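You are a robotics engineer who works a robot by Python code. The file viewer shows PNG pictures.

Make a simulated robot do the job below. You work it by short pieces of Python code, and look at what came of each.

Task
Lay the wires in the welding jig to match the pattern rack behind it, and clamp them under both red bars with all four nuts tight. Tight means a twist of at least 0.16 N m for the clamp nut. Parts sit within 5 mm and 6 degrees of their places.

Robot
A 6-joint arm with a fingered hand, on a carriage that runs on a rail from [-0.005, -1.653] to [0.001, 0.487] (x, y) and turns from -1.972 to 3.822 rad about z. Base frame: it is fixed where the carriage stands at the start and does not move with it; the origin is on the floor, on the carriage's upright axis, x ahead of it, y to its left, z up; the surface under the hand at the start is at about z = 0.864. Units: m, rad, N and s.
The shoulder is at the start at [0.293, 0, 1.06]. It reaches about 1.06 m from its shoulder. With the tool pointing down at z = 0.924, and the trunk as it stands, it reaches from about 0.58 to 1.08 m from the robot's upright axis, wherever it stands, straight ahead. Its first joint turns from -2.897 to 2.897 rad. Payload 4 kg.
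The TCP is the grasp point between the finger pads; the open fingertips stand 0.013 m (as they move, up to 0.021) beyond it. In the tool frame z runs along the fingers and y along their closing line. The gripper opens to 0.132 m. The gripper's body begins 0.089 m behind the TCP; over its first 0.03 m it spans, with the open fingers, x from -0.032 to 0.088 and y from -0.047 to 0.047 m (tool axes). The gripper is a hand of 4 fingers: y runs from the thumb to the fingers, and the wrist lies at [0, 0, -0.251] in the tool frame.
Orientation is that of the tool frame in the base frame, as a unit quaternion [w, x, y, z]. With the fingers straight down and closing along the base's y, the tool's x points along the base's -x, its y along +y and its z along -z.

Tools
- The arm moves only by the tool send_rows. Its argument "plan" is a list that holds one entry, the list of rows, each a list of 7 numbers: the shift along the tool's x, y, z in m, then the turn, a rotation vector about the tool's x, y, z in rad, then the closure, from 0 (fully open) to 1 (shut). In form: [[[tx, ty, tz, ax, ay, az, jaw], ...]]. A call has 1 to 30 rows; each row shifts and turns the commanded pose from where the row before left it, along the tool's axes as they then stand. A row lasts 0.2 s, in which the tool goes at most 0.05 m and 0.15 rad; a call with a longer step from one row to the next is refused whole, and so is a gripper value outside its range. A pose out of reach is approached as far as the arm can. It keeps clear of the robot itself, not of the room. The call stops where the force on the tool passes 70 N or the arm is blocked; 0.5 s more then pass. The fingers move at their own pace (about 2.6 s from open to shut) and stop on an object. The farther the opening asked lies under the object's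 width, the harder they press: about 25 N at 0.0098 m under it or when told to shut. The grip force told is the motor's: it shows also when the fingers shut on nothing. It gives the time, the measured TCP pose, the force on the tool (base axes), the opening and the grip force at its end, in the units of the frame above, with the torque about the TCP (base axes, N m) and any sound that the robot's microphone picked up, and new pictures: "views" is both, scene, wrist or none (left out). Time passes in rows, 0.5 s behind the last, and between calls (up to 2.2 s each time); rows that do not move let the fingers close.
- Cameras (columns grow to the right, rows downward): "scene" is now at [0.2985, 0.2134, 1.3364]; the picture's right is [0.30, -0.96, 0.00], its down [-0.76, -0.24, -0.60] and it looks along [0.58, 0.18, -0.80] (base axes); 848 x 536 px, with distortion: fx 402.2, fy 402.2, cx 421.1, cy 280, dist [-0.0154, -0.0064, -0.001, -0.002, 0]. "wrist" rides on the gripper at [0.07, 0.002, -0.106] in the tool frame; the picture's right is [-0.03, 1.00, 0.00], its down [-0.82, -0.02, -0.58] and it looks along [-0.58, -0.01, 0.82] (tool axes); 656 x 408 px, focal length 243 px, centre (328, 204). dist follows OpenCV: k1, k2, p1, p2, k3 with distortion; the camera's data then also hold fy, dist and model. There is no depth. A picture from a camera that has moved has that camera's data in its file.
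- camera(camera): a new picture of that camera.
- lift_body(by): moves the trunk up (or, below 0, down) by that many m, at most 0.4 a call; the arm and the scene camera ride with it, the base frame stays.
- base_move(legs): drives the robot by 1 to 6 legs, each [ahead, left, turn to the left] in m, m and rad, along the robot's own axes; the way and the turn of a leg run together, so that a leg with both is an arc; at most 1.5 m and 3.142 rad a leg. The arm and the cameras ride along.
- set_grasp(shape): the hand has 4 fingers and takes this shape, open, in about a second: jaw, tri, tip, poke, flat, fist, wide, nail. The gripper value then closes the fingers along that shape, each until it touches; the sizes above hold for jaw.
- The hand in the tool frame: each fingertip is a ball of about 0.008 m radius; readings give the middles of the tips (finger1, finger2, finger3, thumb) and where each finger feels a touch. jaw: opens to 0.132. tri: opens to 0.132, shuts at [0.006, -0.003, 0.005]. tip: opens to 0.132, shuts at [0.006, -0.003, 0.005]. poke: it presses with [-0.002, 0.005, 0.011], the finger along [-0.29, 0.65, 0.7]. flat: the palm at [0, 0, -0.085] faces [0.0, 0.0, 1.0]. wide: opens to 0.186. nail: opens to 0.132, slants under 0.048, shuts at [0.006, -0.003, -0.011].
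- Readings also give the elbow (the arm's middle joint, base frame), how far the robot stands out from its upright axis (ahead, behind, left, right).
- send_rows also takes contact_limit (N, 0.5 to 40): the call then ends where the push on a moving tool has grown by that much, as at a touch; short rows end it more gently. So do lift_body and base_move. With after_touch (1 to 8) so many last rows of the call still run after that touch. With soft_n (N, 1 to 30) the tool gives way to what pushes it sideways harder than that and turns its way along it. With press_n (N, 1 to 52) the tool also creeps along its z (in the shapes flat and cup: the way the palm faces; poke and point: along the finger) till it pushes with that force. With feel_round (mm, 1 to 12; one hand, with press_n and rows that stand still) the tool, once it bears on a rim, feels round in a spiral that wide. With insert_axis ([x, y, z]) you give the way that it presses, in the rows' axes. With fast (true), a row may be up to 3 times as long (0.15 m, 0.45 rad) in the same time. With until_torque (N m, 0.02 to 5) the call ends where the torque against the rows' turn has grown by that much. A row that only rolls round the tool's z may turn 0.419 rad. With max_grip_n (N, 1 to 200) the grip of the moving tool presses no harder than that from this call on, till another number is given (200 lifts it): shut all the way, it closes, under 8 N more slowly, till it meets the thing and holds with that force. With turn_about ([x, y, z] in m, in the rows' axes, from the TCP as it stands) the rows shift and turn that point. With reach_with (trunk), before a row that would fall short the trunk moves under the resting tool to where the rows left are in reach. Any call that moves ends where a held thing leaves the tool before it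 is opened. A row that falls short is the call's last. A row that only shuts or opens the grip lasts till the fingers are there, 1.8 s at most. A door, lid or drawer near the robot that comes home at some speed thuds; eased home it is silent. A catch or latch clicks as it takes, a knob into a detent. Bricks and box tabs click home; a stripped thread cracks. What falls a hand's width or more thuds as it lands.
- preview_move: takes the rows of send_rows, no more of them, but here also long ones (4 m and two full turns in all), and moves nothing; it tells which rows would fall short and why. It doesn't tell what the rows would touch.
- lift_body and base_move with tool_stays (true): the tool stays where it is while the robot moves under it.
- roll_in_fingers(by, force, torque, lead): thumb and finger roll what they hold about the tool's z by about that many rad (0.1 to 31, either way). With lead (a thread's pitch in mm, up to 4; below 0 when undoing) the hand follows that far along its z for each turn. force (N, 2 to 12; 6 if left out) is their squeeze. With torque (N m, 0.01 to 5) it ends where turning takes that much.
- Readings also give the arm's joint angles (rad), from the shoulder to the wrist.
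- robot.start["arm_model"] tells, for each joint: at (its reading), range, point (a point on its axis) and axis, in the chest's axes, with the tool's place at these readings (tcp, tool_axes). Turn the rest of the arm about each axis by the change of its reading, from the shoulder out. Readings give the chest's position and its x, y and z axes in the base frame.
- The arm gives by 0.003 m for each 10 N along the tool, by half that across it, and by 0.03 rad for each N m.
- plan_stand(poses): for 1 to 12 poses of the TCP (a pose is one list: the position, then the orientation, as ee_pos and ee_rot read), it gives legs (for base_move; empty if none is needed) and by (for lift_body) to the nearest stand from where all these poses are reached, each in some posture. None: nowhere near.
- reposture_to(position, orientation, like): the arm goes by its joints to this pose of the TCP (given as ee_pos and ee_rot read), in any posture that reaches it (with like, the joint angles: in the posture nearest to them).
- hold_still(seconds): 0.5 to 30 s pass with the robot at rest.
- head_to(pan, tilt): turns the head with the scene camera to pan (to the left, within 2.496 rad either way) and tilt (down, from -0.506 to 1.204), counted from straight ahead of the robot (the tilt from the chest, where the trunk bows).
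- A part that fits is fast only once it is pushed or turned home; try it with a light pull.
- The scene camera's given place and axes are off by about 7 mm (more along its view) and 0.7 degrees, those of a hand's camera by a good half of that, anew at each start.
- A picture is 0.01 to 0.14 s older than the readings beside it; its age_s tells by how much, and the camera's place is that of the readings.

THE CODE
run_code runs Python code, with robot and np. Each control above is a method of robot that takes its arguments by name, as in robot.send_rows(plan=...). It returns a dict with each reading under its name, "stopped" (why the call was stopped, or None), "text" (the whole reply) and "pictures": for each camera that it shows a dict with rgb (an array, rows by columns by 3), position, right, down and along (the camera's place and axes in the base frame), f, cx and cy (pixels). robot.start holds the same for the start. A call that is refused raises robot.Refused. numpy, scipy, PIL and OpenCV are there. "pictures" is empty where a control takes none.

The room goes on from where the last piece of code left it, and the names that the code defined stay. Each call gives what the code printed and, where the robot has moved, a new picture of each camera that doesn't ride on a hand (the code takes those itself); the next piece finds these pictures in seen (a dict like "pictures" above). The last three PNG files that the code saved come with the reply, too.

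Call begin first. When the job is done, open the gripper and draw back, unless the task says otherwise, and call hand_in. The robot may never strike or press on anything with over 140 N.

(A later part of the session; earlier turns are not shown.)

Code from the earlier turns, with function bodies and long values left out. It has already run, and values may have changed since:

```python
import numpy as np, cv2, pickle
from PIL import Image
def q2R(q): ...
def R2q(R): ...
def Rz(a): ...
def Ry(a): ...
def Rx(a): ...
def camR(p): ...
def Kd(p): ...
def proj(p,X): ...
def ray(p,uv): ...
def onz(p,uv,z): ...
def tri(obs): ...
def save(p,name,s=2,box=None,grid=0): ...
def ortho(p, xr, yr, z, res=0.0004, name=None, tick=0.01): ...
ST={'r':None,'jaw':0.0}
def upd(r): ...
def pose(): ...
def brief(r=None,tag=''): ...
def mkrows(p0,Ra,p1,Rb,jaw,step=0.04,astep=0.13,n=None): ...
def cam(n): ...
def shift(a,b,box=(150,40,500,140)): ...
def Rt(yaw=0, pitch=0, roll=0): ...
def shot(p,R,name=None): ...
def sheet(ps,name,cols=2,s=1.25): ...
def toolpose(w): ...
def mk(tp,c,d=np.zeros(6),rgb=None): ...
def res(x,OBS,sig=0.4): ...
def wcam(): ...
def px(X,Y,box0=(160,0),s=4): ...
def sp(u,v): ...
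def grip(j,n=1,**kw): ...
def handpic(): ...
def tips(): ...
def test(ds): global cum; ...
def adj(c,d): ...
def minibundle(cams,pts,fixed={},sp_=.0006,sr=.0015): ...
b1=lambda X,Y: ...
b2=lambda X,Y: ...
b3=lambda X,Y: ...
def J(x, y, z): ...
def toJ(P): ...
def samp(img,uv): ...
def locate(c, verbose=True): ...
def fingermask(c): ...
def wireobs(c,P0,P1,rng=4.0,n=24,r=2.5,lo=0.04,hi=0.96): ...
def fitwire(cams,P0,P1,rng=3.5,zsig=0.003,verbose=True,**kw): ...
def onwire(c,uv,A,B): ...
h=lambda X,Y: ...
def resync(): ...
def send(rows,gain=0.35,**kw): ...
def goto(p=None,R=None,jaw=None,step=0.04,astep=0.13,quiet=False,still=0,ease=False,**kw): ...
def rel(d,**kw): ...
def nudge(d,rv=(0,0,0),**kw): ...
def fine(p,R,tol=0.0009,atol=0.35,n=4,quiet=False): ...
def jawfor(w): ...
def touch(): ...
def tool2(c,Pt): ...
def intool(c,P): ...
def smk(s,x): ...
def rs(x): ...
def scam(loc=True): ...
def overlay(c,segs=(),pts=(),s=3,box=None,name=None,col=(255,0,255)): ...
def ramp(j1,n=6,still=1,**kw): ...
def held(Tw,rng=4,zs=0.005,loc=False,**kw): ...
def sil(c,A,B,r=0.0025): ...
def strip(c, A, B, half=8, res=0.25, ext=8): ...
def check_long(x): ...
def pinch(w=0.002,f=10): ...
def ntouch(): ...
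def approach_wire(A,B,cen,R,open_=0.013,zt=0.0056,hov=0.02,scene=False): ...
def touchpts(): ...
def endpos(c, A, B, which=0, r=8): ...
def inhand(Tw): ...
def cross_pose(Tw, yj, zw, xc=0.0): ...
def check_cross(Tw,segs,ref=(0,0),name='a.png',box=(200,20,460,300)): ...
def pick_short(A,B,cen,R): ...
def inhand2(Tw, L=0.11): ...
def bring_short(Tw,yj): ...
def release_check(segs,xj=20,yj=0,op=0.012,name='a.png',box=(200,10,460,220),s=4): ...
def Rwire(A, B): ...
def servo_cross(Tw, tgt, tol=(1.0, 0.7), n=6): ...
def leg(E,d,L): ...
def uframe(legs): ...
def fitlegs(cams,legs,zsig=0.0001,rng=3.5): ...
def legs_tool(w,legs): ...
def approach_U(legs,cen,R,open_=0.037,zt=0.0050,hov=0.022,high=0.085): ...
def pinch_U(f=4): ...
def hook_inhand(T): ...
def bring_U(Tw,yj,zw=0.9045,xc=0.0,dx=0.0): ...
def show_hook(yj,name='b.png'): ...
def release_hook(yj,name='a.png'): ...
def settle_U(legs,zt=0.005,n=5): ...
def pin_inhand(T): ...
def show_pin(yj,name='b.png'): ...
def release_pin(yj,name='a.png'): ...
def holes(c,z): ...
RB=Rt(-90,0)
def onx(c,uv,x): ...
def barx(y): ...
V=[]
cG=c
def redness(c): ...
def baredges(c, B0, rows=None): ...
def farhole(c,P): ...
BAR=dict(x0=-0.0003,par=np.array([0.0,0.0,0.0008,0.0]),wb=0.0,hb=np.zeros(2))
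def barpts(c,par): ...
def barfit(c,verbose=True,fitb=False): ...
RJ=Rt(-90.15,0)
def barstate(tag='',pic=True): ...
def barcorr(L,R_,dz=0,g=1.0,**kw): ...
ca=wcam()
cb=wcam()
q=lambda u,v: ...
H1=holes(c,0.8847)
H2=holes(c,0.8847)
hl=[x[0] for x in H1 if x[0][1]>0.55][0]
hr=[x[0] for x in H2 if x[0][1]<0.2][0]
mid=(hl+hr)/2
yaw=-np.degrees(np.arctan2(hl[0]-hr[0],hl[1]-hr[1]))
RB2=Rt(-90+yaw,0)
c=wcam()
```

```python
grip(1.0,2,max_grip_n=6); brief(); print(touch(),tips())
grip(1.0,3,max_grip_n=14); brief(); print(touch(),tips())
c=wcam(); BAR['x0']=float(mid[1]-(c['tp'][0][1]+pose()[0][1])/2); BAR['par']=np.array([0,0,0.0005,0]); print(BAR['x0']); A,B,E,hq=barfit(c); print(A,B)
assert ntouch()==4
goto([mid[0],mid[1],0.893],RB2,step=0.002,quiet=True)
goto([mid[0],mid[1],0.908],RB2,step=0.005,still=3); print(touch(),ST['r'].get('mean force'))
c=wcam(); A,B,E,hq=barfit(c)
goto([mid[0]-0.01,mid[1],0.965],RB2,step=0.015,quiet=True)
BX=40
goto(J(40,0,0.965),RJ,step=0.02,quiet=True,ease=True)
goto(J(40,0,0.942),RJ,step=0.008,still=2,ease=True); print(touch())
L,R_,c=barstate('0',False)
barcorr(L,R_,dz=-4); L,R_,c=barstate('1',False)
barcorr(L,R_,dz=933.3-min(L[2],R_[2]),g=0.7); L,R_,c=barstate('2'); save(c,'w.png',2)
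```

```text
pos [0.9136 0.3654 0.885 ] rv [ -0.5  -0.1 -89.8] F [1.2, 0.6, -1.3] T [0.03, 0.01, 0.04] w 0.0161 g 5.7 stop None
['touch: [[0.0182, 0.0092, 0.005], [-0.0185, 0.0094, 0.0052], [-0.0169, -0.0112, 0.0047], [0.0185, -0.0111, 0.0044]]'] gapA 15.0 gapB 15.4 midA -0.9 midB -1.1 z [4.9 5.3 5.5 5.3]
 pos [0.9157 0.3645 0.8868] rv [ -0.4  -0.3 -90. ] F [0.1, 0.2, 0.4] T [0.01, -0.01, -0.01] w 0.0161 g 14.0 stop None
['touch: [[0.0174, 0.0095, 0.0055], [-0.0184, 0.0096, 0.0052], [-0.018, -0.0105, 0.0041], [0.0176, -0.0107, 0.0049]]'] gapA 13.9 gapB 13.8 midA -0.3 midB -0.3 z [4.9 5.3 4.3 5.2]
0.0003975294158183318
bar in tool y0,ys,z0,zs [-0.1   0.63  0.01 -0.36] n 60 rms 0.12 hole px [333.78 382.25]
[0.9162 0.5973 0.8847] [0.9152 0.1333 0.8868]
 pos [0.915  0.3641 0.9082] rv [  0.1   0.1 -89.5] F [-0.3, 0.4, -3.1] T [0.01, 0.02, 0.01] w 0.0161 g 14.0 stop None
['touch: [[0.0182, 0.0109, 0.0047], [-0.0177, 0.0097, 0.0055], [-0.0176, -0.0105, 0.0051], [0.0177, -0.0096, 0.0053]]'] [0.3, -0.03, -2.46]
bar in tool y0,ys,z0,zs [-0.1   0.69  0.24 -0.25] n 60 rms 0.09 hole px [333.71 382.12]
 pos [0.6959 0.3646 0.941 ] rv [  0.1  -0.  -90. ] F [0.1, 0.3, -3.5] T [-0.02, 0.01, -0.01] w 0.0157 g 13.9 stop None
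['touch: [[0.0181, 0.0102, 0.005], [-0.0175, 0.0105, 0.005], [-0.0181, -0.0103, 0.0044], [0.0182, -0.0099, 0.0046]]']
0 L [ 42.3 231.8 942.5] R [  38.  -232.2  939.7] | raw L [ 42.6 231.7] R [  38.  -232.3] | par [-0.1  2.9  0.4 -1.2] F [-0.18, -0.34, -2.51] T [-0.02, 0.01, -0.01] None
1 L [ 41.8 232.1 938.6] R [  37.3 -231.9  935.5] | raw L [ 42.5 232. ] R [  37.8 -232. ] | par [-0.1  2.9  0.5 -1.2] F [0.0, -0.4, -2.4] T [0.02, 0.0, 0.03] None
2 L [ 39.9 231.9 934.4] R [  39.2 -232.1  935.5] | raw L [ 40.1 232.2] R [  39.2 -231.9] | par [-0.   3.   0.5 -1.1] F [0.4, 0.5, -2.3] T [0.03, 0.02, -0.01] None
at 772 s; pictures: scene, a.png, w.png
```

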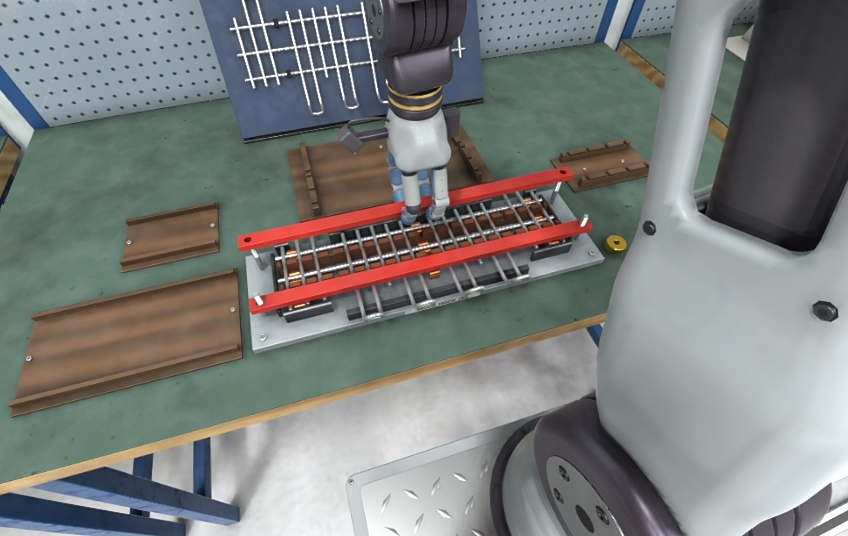

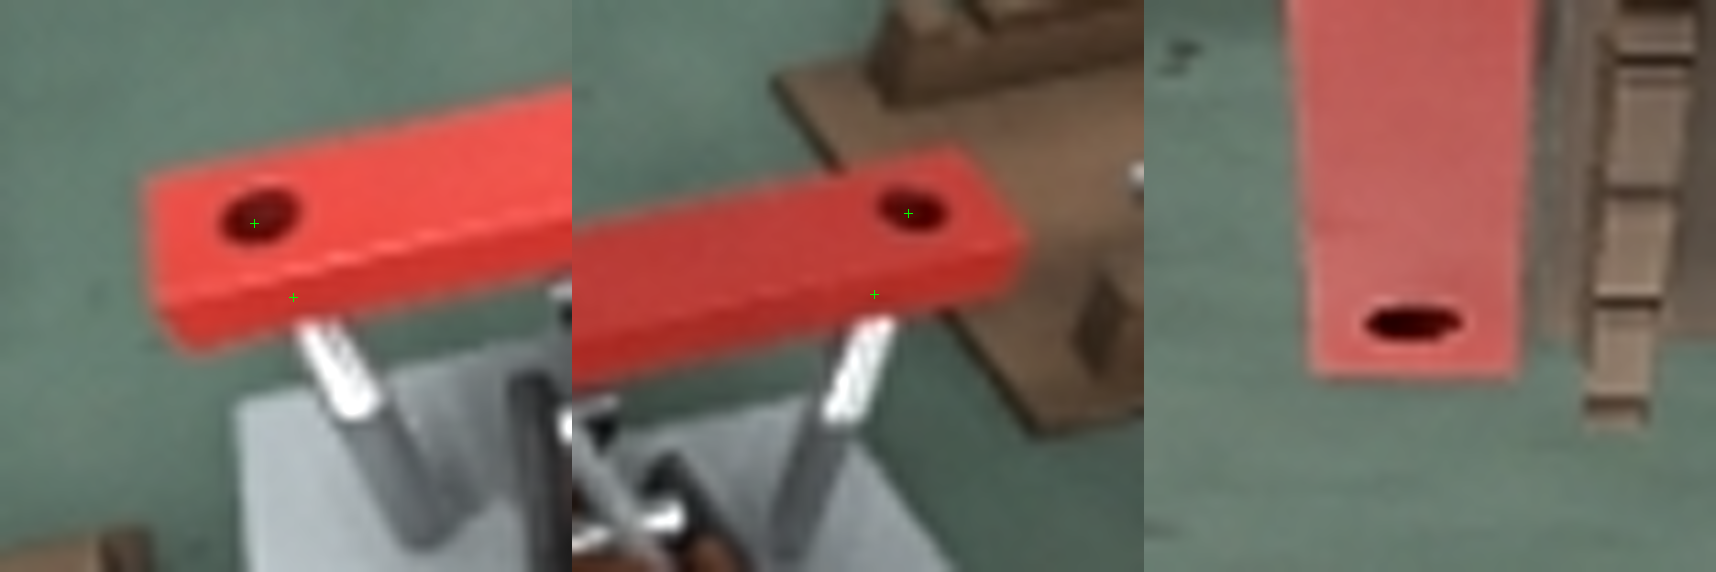

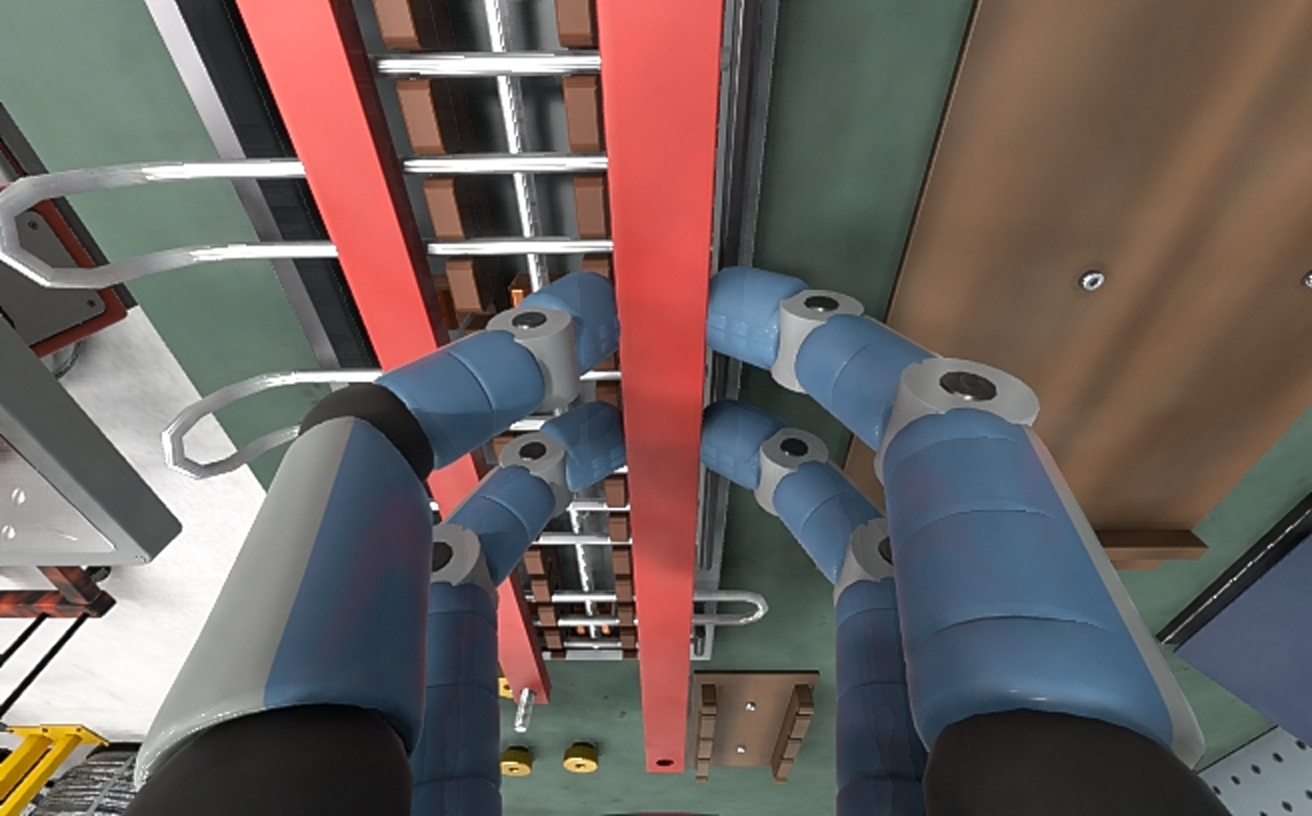

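```python
BAR['x0']=-0.0001
p,R=ST['cmd']
goto(p+[0.0004,0.0005,-0.002],R,step=0.0015,quiet=True); L,R_,c=barstate('3',False)
p,R=ST['cmd']
goto(p+[0,0,-0.006],R,step=0.0015,contact_limit=2.5); L,R_,c=barstate('4'); print(touch())
```

```text
3 L [ 40.2 232.3 932.4] R [  39.4 -231.7  933.2] | raw L [ 41.2 231.9] R [  40.3 -232.1] | par [-0.1  2.9  0.6 -1.3] F [0.0, 0.1, -3.2] T [0.0, -0.01, 0.0] None
 pos [0.6953 0.3652 0.9289] rv [ -0.4  -0.3 -89.6] F [0.7, 0.9, -1.7] T [0.0, 0.03, -0.01] w 0.0157 g 13.9 stop None
4 L [ 40.3 232.3 927.1] R [  39.  -231.8  927. ] | raw L [ 40.5 231.8] R [  39.2 -232.2] | par [-0.   3.   0.1 -1.8] F [0.7, 0.9, -1.7] T [0.0, 0.03, -0.01] None
['touch: [[0.018, 0.0103, 0.0051], [-0.018, 0.0098, 0.0049], [-0.0172, -0.01, 0.0051], [0.0178, -0.0101, 0.0057]]']
at 774 s; pictures: scene, a.png
```

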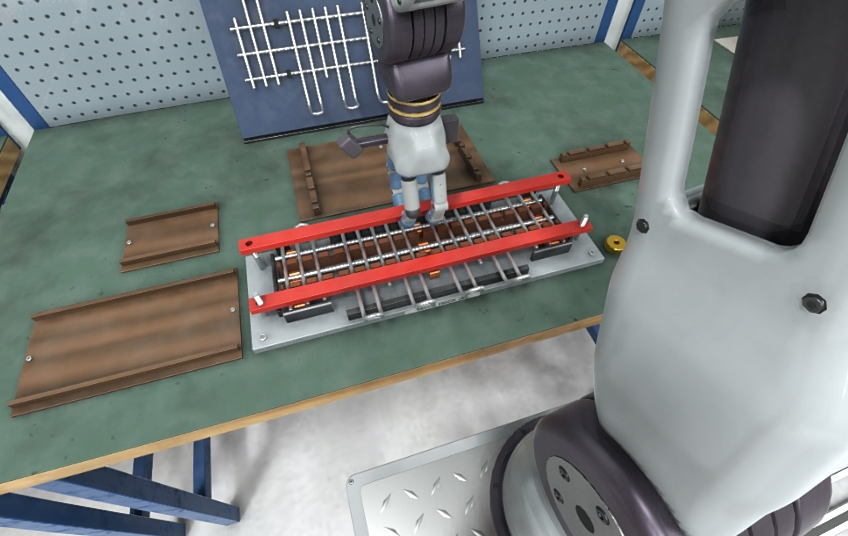

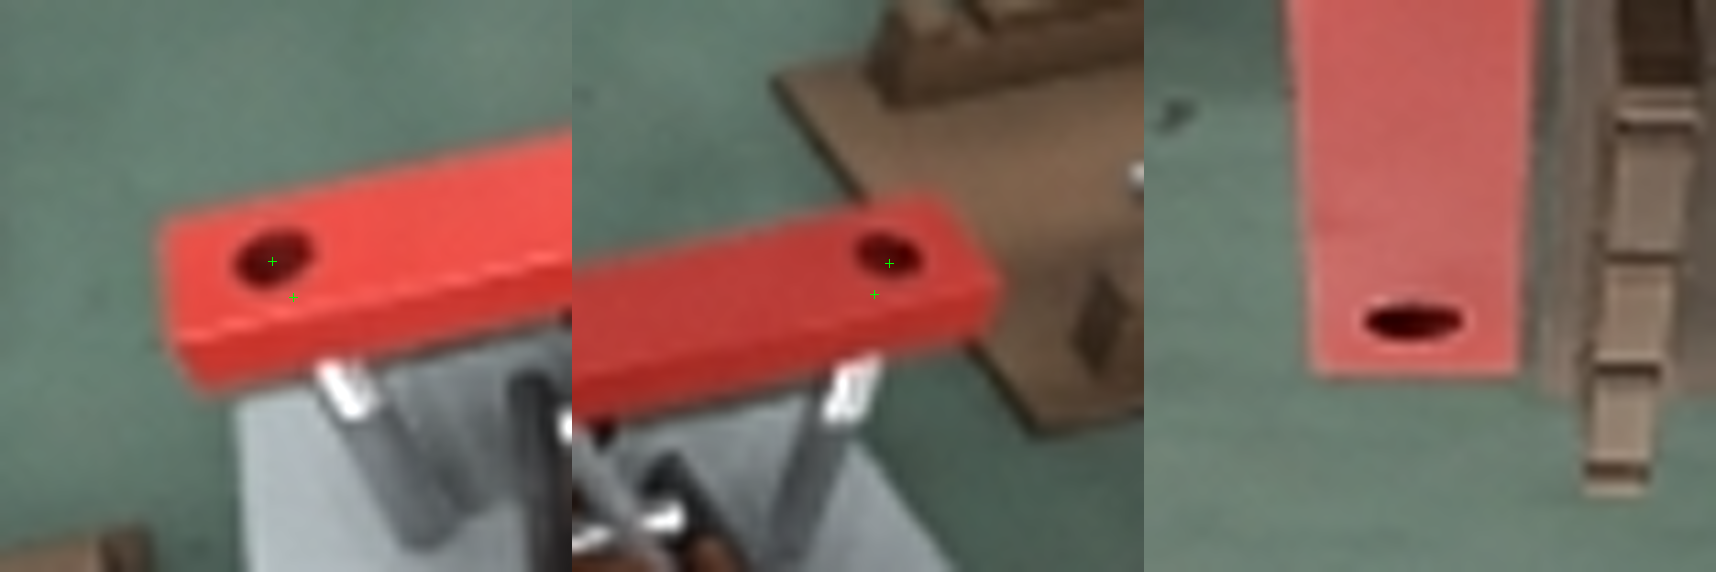

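```python
p,R=ST['cmd']
goto(p+[0.0,0,-0.008],R,step=0.0015,contact_limit=2.5); print(ST['r']['wrist_torque'])
if ST['r']['stopped'] is None and abs(ST['r']['wrist_torque'][0])<0.12:
    p,R=ST['cmd']
    goto(p+[0,0,0.9115-pose()[0][2]],R,step=0.0015,contact_limit=2.5)
L,R_,c=barstate('5'); print(touch())
```

```text
pos [0.6956 0.3651 0.9198] rv [ -0.4  -0.3 -89.6] F [0.1, -0.4, -2.5] T [-0.01, 0.0, -0.05] w 0.0157 g 13.1 stop None
[-0.01, 0.0, -0.05]
 pos [0.6964 0.3652 0.9106] rv [ -0.4  -0.3 -89.5] F [0.0, 0.5, -1.0] T [0.01, 0.0, 0.02] w 0.0164 g 14.2 stop stopped in row 6: the force on the tool changed by as much as was asked; the commanded pose now lies on the row's line, as far along as the tool got
5 L [ 41.4 232.4 910.7] R [  40.  -231.7  910.6] | raw L [ 42.  232.3] R [  40.3 -231.8] | par [ 0.5  3.6 -0.3 -1.6] F [0.0, 0.5, -1.0] T [0.01, 0.0, 0.02] stopped in row 6: the force on the tool changed by as much as was asked; the commanded pose now lies on the row's line, as far along as the tool got
['touch: [[0.0187, 0.0098, 0.0049], [-0.0177, 0.0104, 0.004], [-0.018, -0.0102, 0.0039], [0.0183, -0.01, 0.0049]]']
at 778 s; pictures: scene, a.png
```

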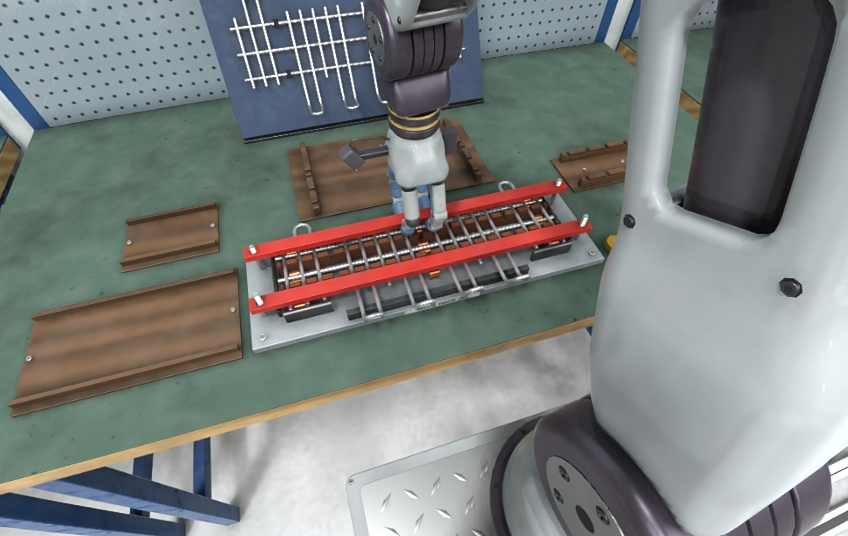

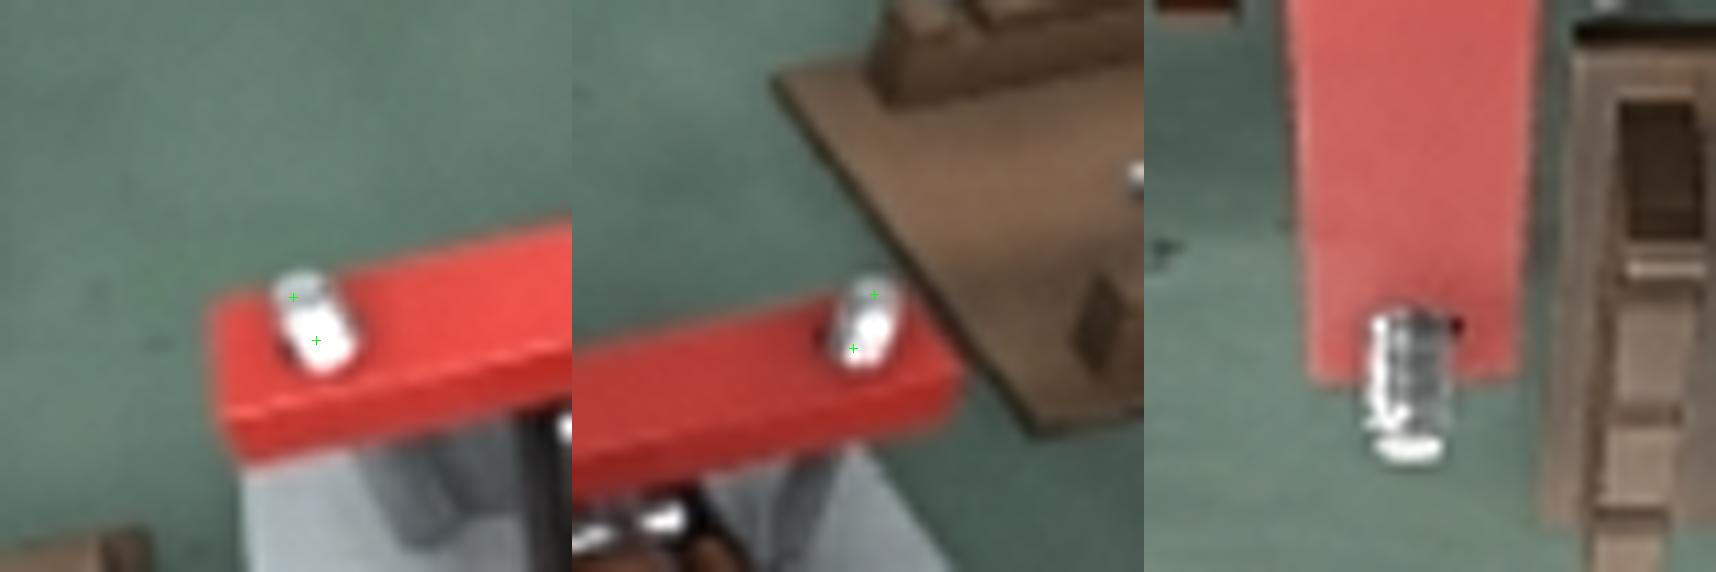

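```python
nudge([0,0,0.001])
for g in (4,2,1):
    r=grip(1.0,3,max_grip_n=g); brief(); print(tips(),r.get('mean force'),[l for l in r['text'].split('\n') if 'sound' in l or 'touch' in l])
    if r['stopped']: break
r=grip(jawfor(0.026),2); brief(); print([l for l in r['text'].split('\n') if 'sound' in l or 'touch' in l])
p,R=ST['cmd']; goto(p+[0,0,0.04],R,step=0.008,quiet=True)
goto(J(20,0,1.0),RJ,jaw=0,quiet=True)
T=[]
for y in (150,0,-150):
    goto(J(45,y,1.0),Rt(0,8),still=1,quiet=True); T.append(wcam())
TL=[locate(c) for c in T]
ims=[ortho(c,(0.52,0.77),(0.365+(y-95)*1e-3,0.365+(y+95)*1e-3),0.889,res=0.00033) for c,y in zip(TL,(160,0,-160))]
Image.fromarray(np.hstack(ims)).save('a.png')
s=scam(); save(s,'s.png',4,box=(220,160,630,360))
```

```text
pos [0.6963 0.3663 0.9122] rv [ -0.4  -0.3 -89.5] F [-0.3, 0.7, -1.8] T [-0.01, 0.03, 0.02] w 0.0164 g 14.0 stop None
 pos [0.6964 0.3663 0.9121] rv [ -0.4  -0.3 -89.5] F [-0.4, 0.2, -2.7] T [-0.01, -0.02, 0.01] w 0.0168 g 4.5 stop None
gapA 15.1 gapB 15.9 midA 0.4 midB -0.1 z [6.1 4.9 4.9 4.8] [-0.25, -0.11, -2.58] ['touch: [[0.0182, 0.0092, 0.0062], [-0.0182, 0.0097, 0.005], [-0.0182, -0.0111, 0.0048], [0.0179, -0.0102, 0.0052]]']
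 pos [0.6964 0.3663 0.9121] rv [ -0.4  -0.3 -89.6] F [0.1, 0.0, -2.9] T [0.04, -0.01, 0.0] w 0.0167 g 1.9 stop None
gapA 16.7 gapB 17.3 midA 0.9 midB -0.1 z [5.8 6.2 5.3 4.5] [-0.37, -0.04, -2.67] ['touch: [[0.0194, 0.0095, 0.0047], [-0.0175, 0.0102, 0.006], [-0.0192, -0.0101, 0.0053], [0.0187, -0.0105, 0.0053]]']
 pos [0.6969 0.3661 0.9122] rv [ -0.4  -0.3 -89.6] F [-0.9, -0.4, 1.6] T [0.04, 0.02, -0.03] w 0.0162 g 0.2 stop None
gapA 14.5 gapB 16.4 midA 0.1 midB -0.6 z [4.2 4.4 5.3 4.9] [0.09, -0.15, -1.0] ['touch: [[0.0187, 0.0104, 0.0102], -, -, [0.0183, -0.0104, 0.0099]]']
 pos [0.6967 0.366  0.9117] rv [ -0.4  -0.3 -89.6] F [0.5, -0.6, 0.0] T [-0.01, 0.02, -0.01] w 0.0263 g 0.2 stop None
[]
locate n 226 d [-0.17 -0.56  0.68] [0.03 0.   0.03] rms mm 0.16
locate n 340 d [-0.25 -0.64  0.47] [0.03 0.01 0.04] rms mm 0.15
locate n 221 d [-0.07 -0.19  0.8 ] [-0.01 -0.    0.04] rms mm 0.15
at 791 s; pictures: scene, a.png, s.png
```

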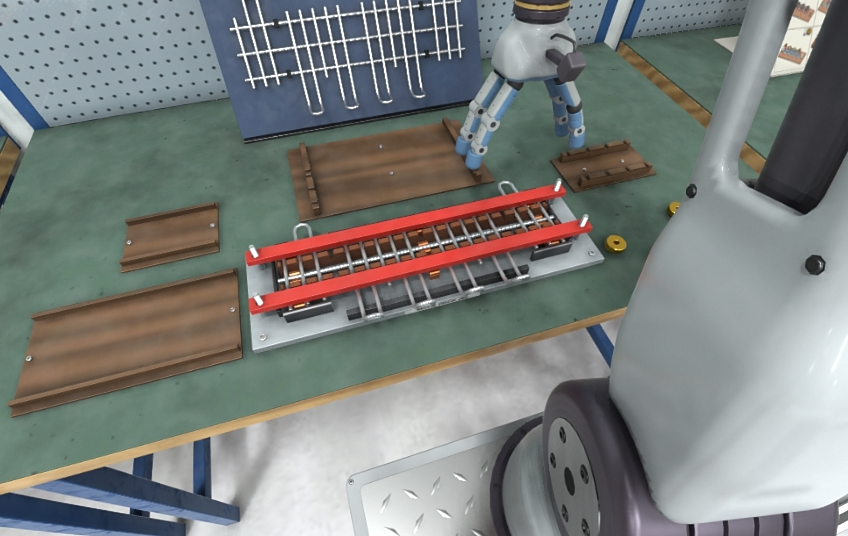

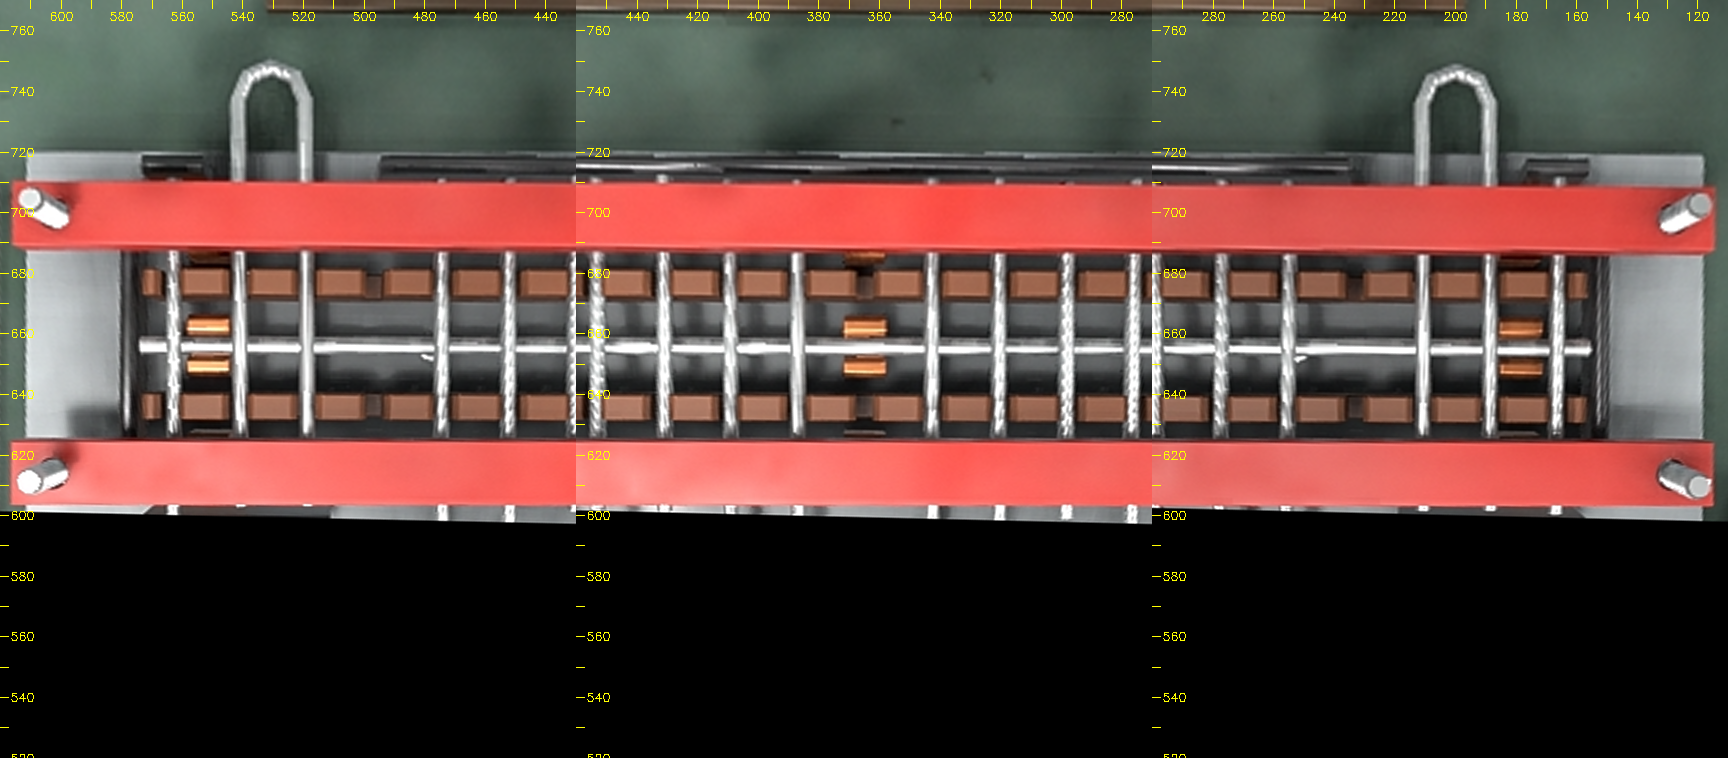

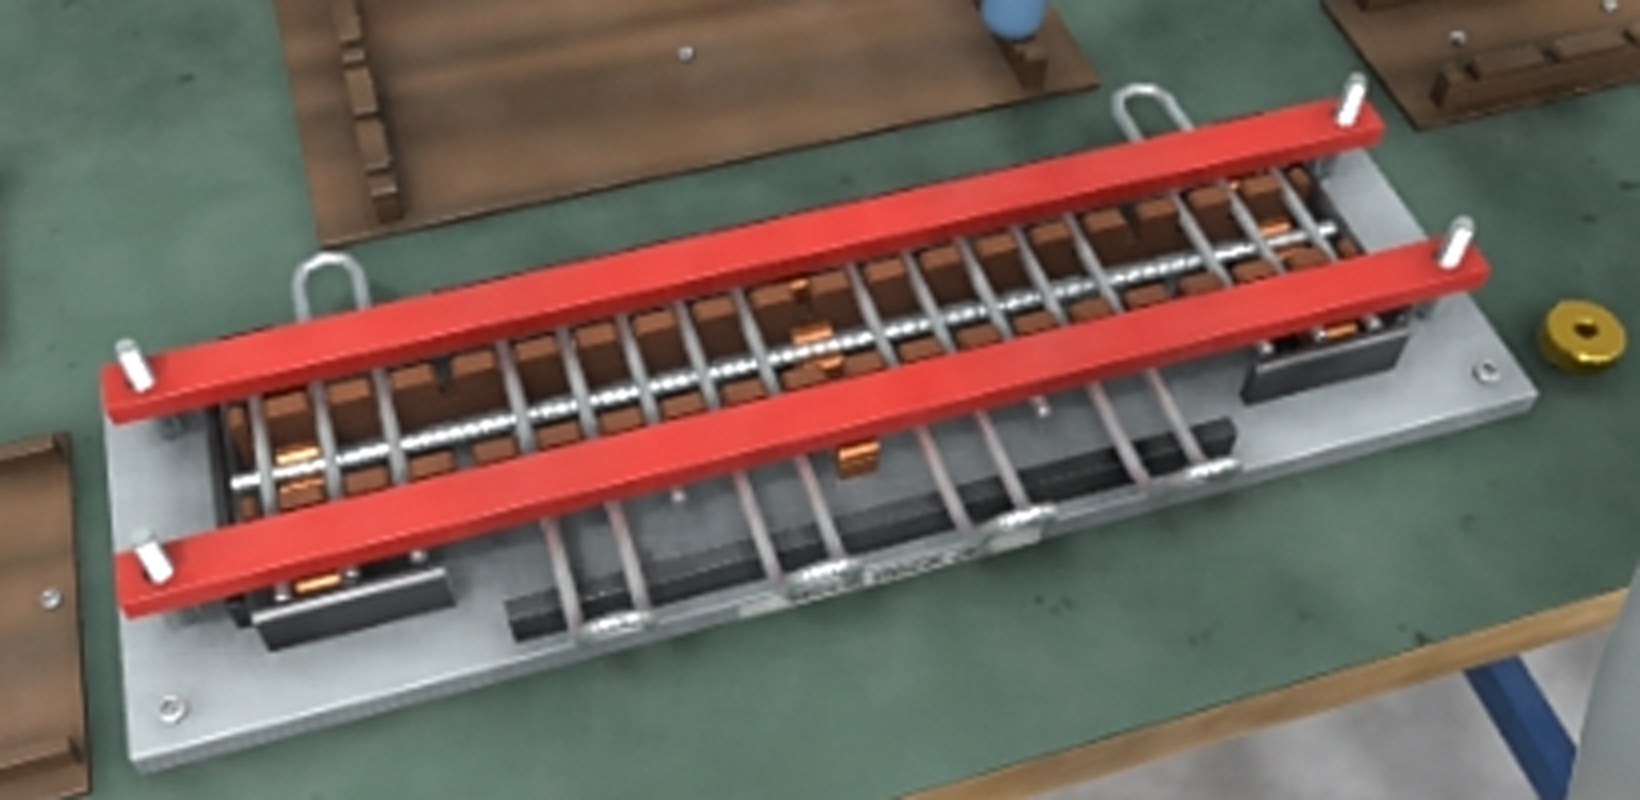

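```python
Rz0=Rt(0,0)
goto([0.783,0.5305,0.97],Rz0,jaw=jawfor(0.003),quiet=True)
goto([0.783,0.5305,0.915],Rz0,quiet=True,ease=True)
goto([0.783,0.5305,0.8955],Rz0,step=0.003,contact_limit=3); print(touch(),tips())
c=wcam(); save(c,'a.png',2)
def apex(c,y0):
    xs=np.arange(0.735,0.757,0.0001); im=c['rgb'].astype(np.float32)
    v=np.mean([samp(im[...,0],proj(c,np.c_[xs,np.full_like(xs,y0+dy),np.full_like(xs,0.889)])) for dy in (-0.001,0,0.001)],0)
    m=v>(v.max()+np.median(v[:30]))/2; return xs[m].min(),xs[m].max()
print(apex(c,0.5305),apex(TL[0],0.5305),apex(TL[2],0.1995))
```

```text
pos [0.7828 0.5316 0.8962] rv [0.  0.1 0. ] F [-0.4, 0.7, -0.7] T [0.01, 0.03, 0.04] w 0.0028 g 0.0 stop None
[] gapA 2.1 gapB 3.1 midA 0.4 midB 0.3 z [4.8 5.1 4.7 4.9]
(np.float64(0.7454999999999988), np.float64(0.7483999999999985)) (np.float64(0.7455999999999988), np.float64(0.7484999999999985)) (np.float64(0.744099999999999), np.float64(0.7470999999999987))
at 796 s; pictures: scene, a.png
```

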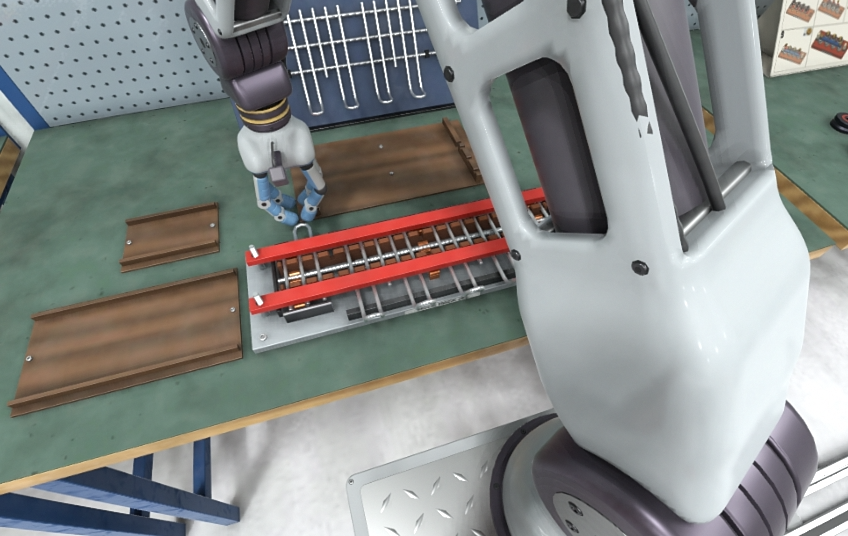

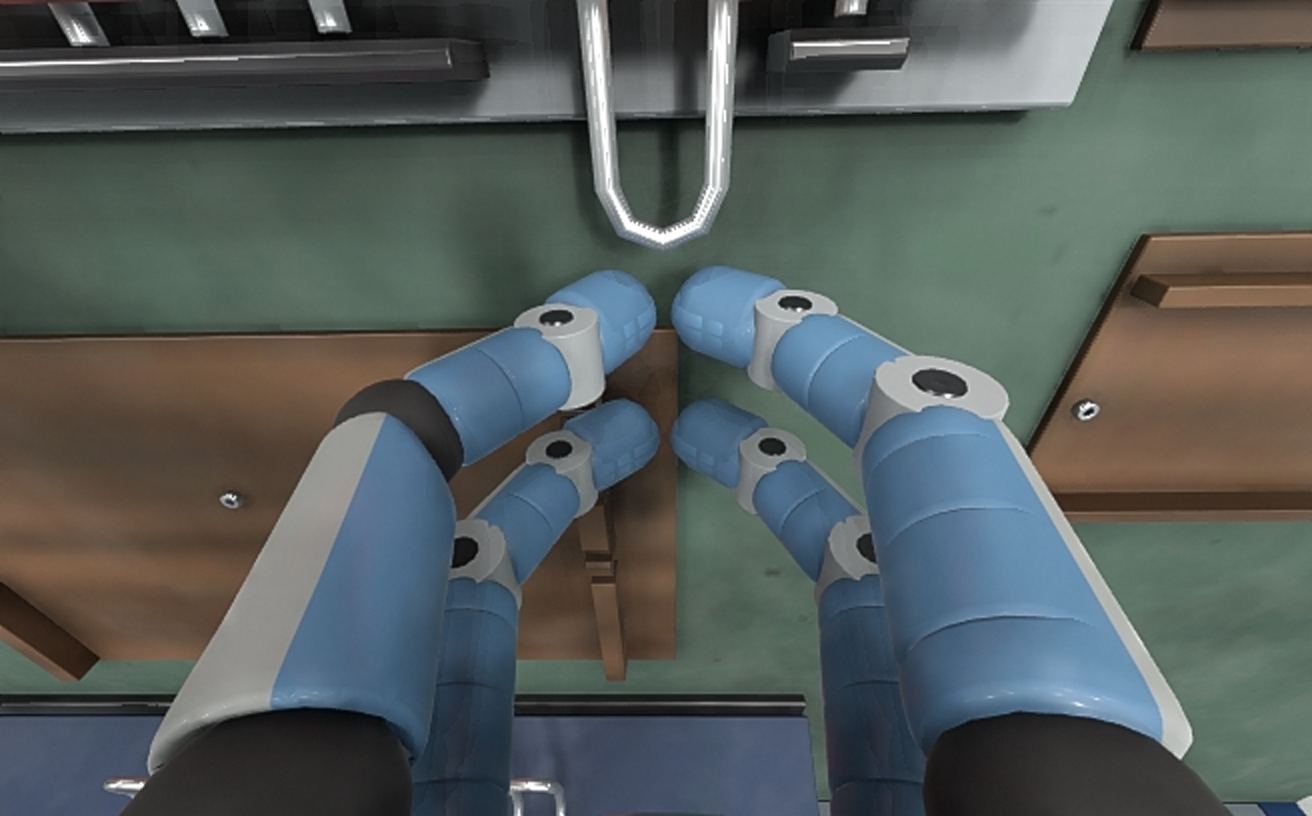

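```python
def pushloop(y0,target):
    goto([0.776,y0,0.8950],Rz0,step=0.002,contact_limit=2.5,quiet=True)
    for i in range(8):
        c=wcam(); a=apex(c,y0); print(i,pose()[0].round(4),np.round(a,4),ST['r']['contact_force'],ntouch(),ST['r']['stopped'])
        if a[0]<=target+0.0005 or ST['r']['stopped']: break
        p,R=ST['cmd']; goto(p+[-0.0012,0,0],R,step=0.0012,contact_limit=2.5,quiet=True)
    p,R=ST['cmd']; goto(p+[0.008,0,0],R,step=0.003,quiet=True)
    goto(p+[0.008,0,0.03],R,quiet=True); c=wcam(); print('after',np.round(apex(c,y0),4)); return c
c1=pushloop(0.5305,0.7435)
save(c1,'a.png',2)
```

```text
0 [0.7759 0.5304 0.8961] [0.7457 0.7485] [-0.5, 0.3, 0.2] 0 None
1 [0.775  0.5304 0.896 ] [0.7456 0.7487] [0.2, -0.6, -0.3] 0 None
2 [0.7738 0.5309 0.8954] [0.7456 0.7485] [-0.2, -0.1, -0.2] 0 None
3 [0.7713 0.5309 0.8952] [0.7436 0.7465] [0.5, 0.7, 0.0] 0 None
after [0.7445 0.747 ]
at 801 s; pictures: scene, a.png
```

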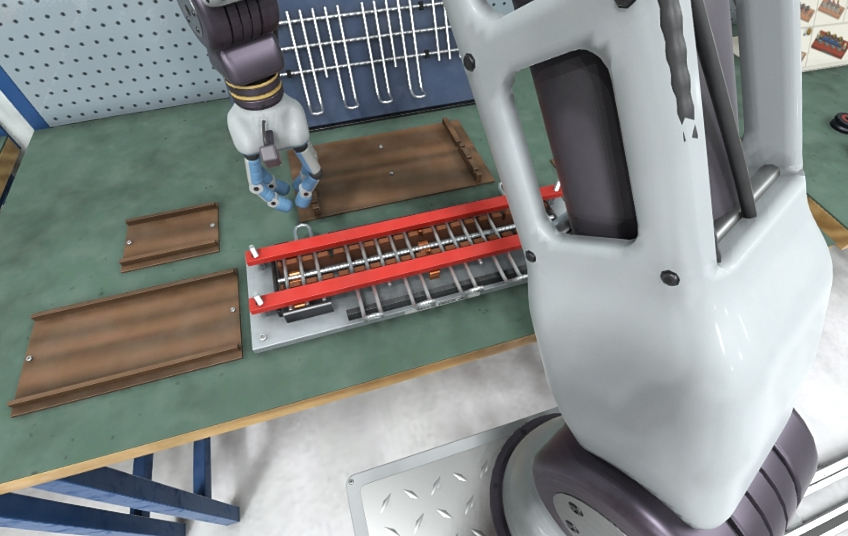

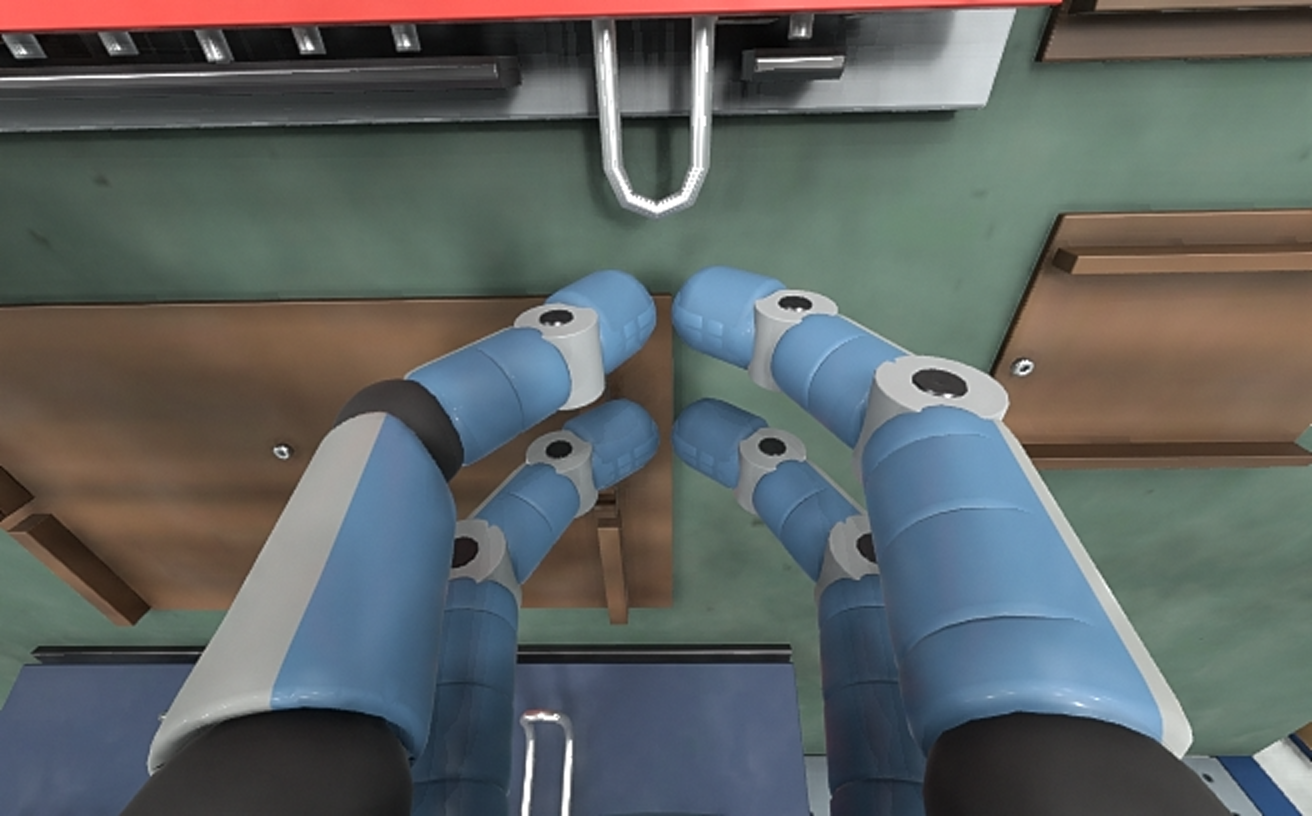

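```python
goto([0.783,0.1997,0.93],Rz0,quiet=True,ease=True)
goto([0.783,0.1997,0.8955],Rz0,step=0.004,contact_limit=3); print(touch())
c2=pushloop(0.1997,0.7428)
goto([0.77,0.19,0.975],Rz0,jaw=0,quiet=True)
goto([0.62,0.02,0.975],Rz0,still=1); cn1=wcam()
goto([0.63,-0.02,0.94],Rz0,still=1); cn2=wcam()
save(c2,'a.png',1.5); save(cn1,'b.png',2); save(cn2,'c.png',2)
```

```text
pos [0.7846 0.1994 0.8945] rv [0.  0.2 0. ] F [0.6, -0.5, -0.3] T [0.03, 0.0, -0.01] w 0.0027 g 0.0 stop None
[]
0 [0.7768 0.1992 0.8947] [0.7437 0.7467] [-0.1, 0.0, -0.2] 0 None
1 [0.7761 0.199  0.8964] [0.7447 0.7474] [0.7, -0.6, -0.5] 0 None
2 [0.7747 0.1987 0.8953] [0.7442 0.7471] [-0.9, 0.2, 0.4] 0 None
3 [0.7728 0.1991 0.8953] [0.7442 0.7469] [0.1, -0.9, 0.7] 0 None
4 [0.7728 0.1989 0.8958] [0.744  0.7469] [-0.5, 0.0, 0.2] 0 None
5 [0.7719 0.1986 0.8956] [0.7441 0.7469] [0.7, 0.9, -1.2] 0 None
6 [0.7707 0.1978 0.895 ] [0.743  0.7457] [0.8, 0.1, 0.0] 0 None
after [0.7425 0.7448]
 pos [0.6213 0.0174 0.9752] rv [ 0.1 -0.1  0.1] F [0.1, 0.0, 0.7] T [-0.02, 0.0, 0.02] w 0.1299 g 0.1 stop None
 pos [ 0.6325 -0.0213  0.9405] rv [0.  0.  0.1] F [0.8, -0.3, -0.4] T [-0.06, -0.02, 0.01] w 0.1299 g 0.1 stop None
at 816 s; pictures: scene, a.png, b.png, c.png
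```

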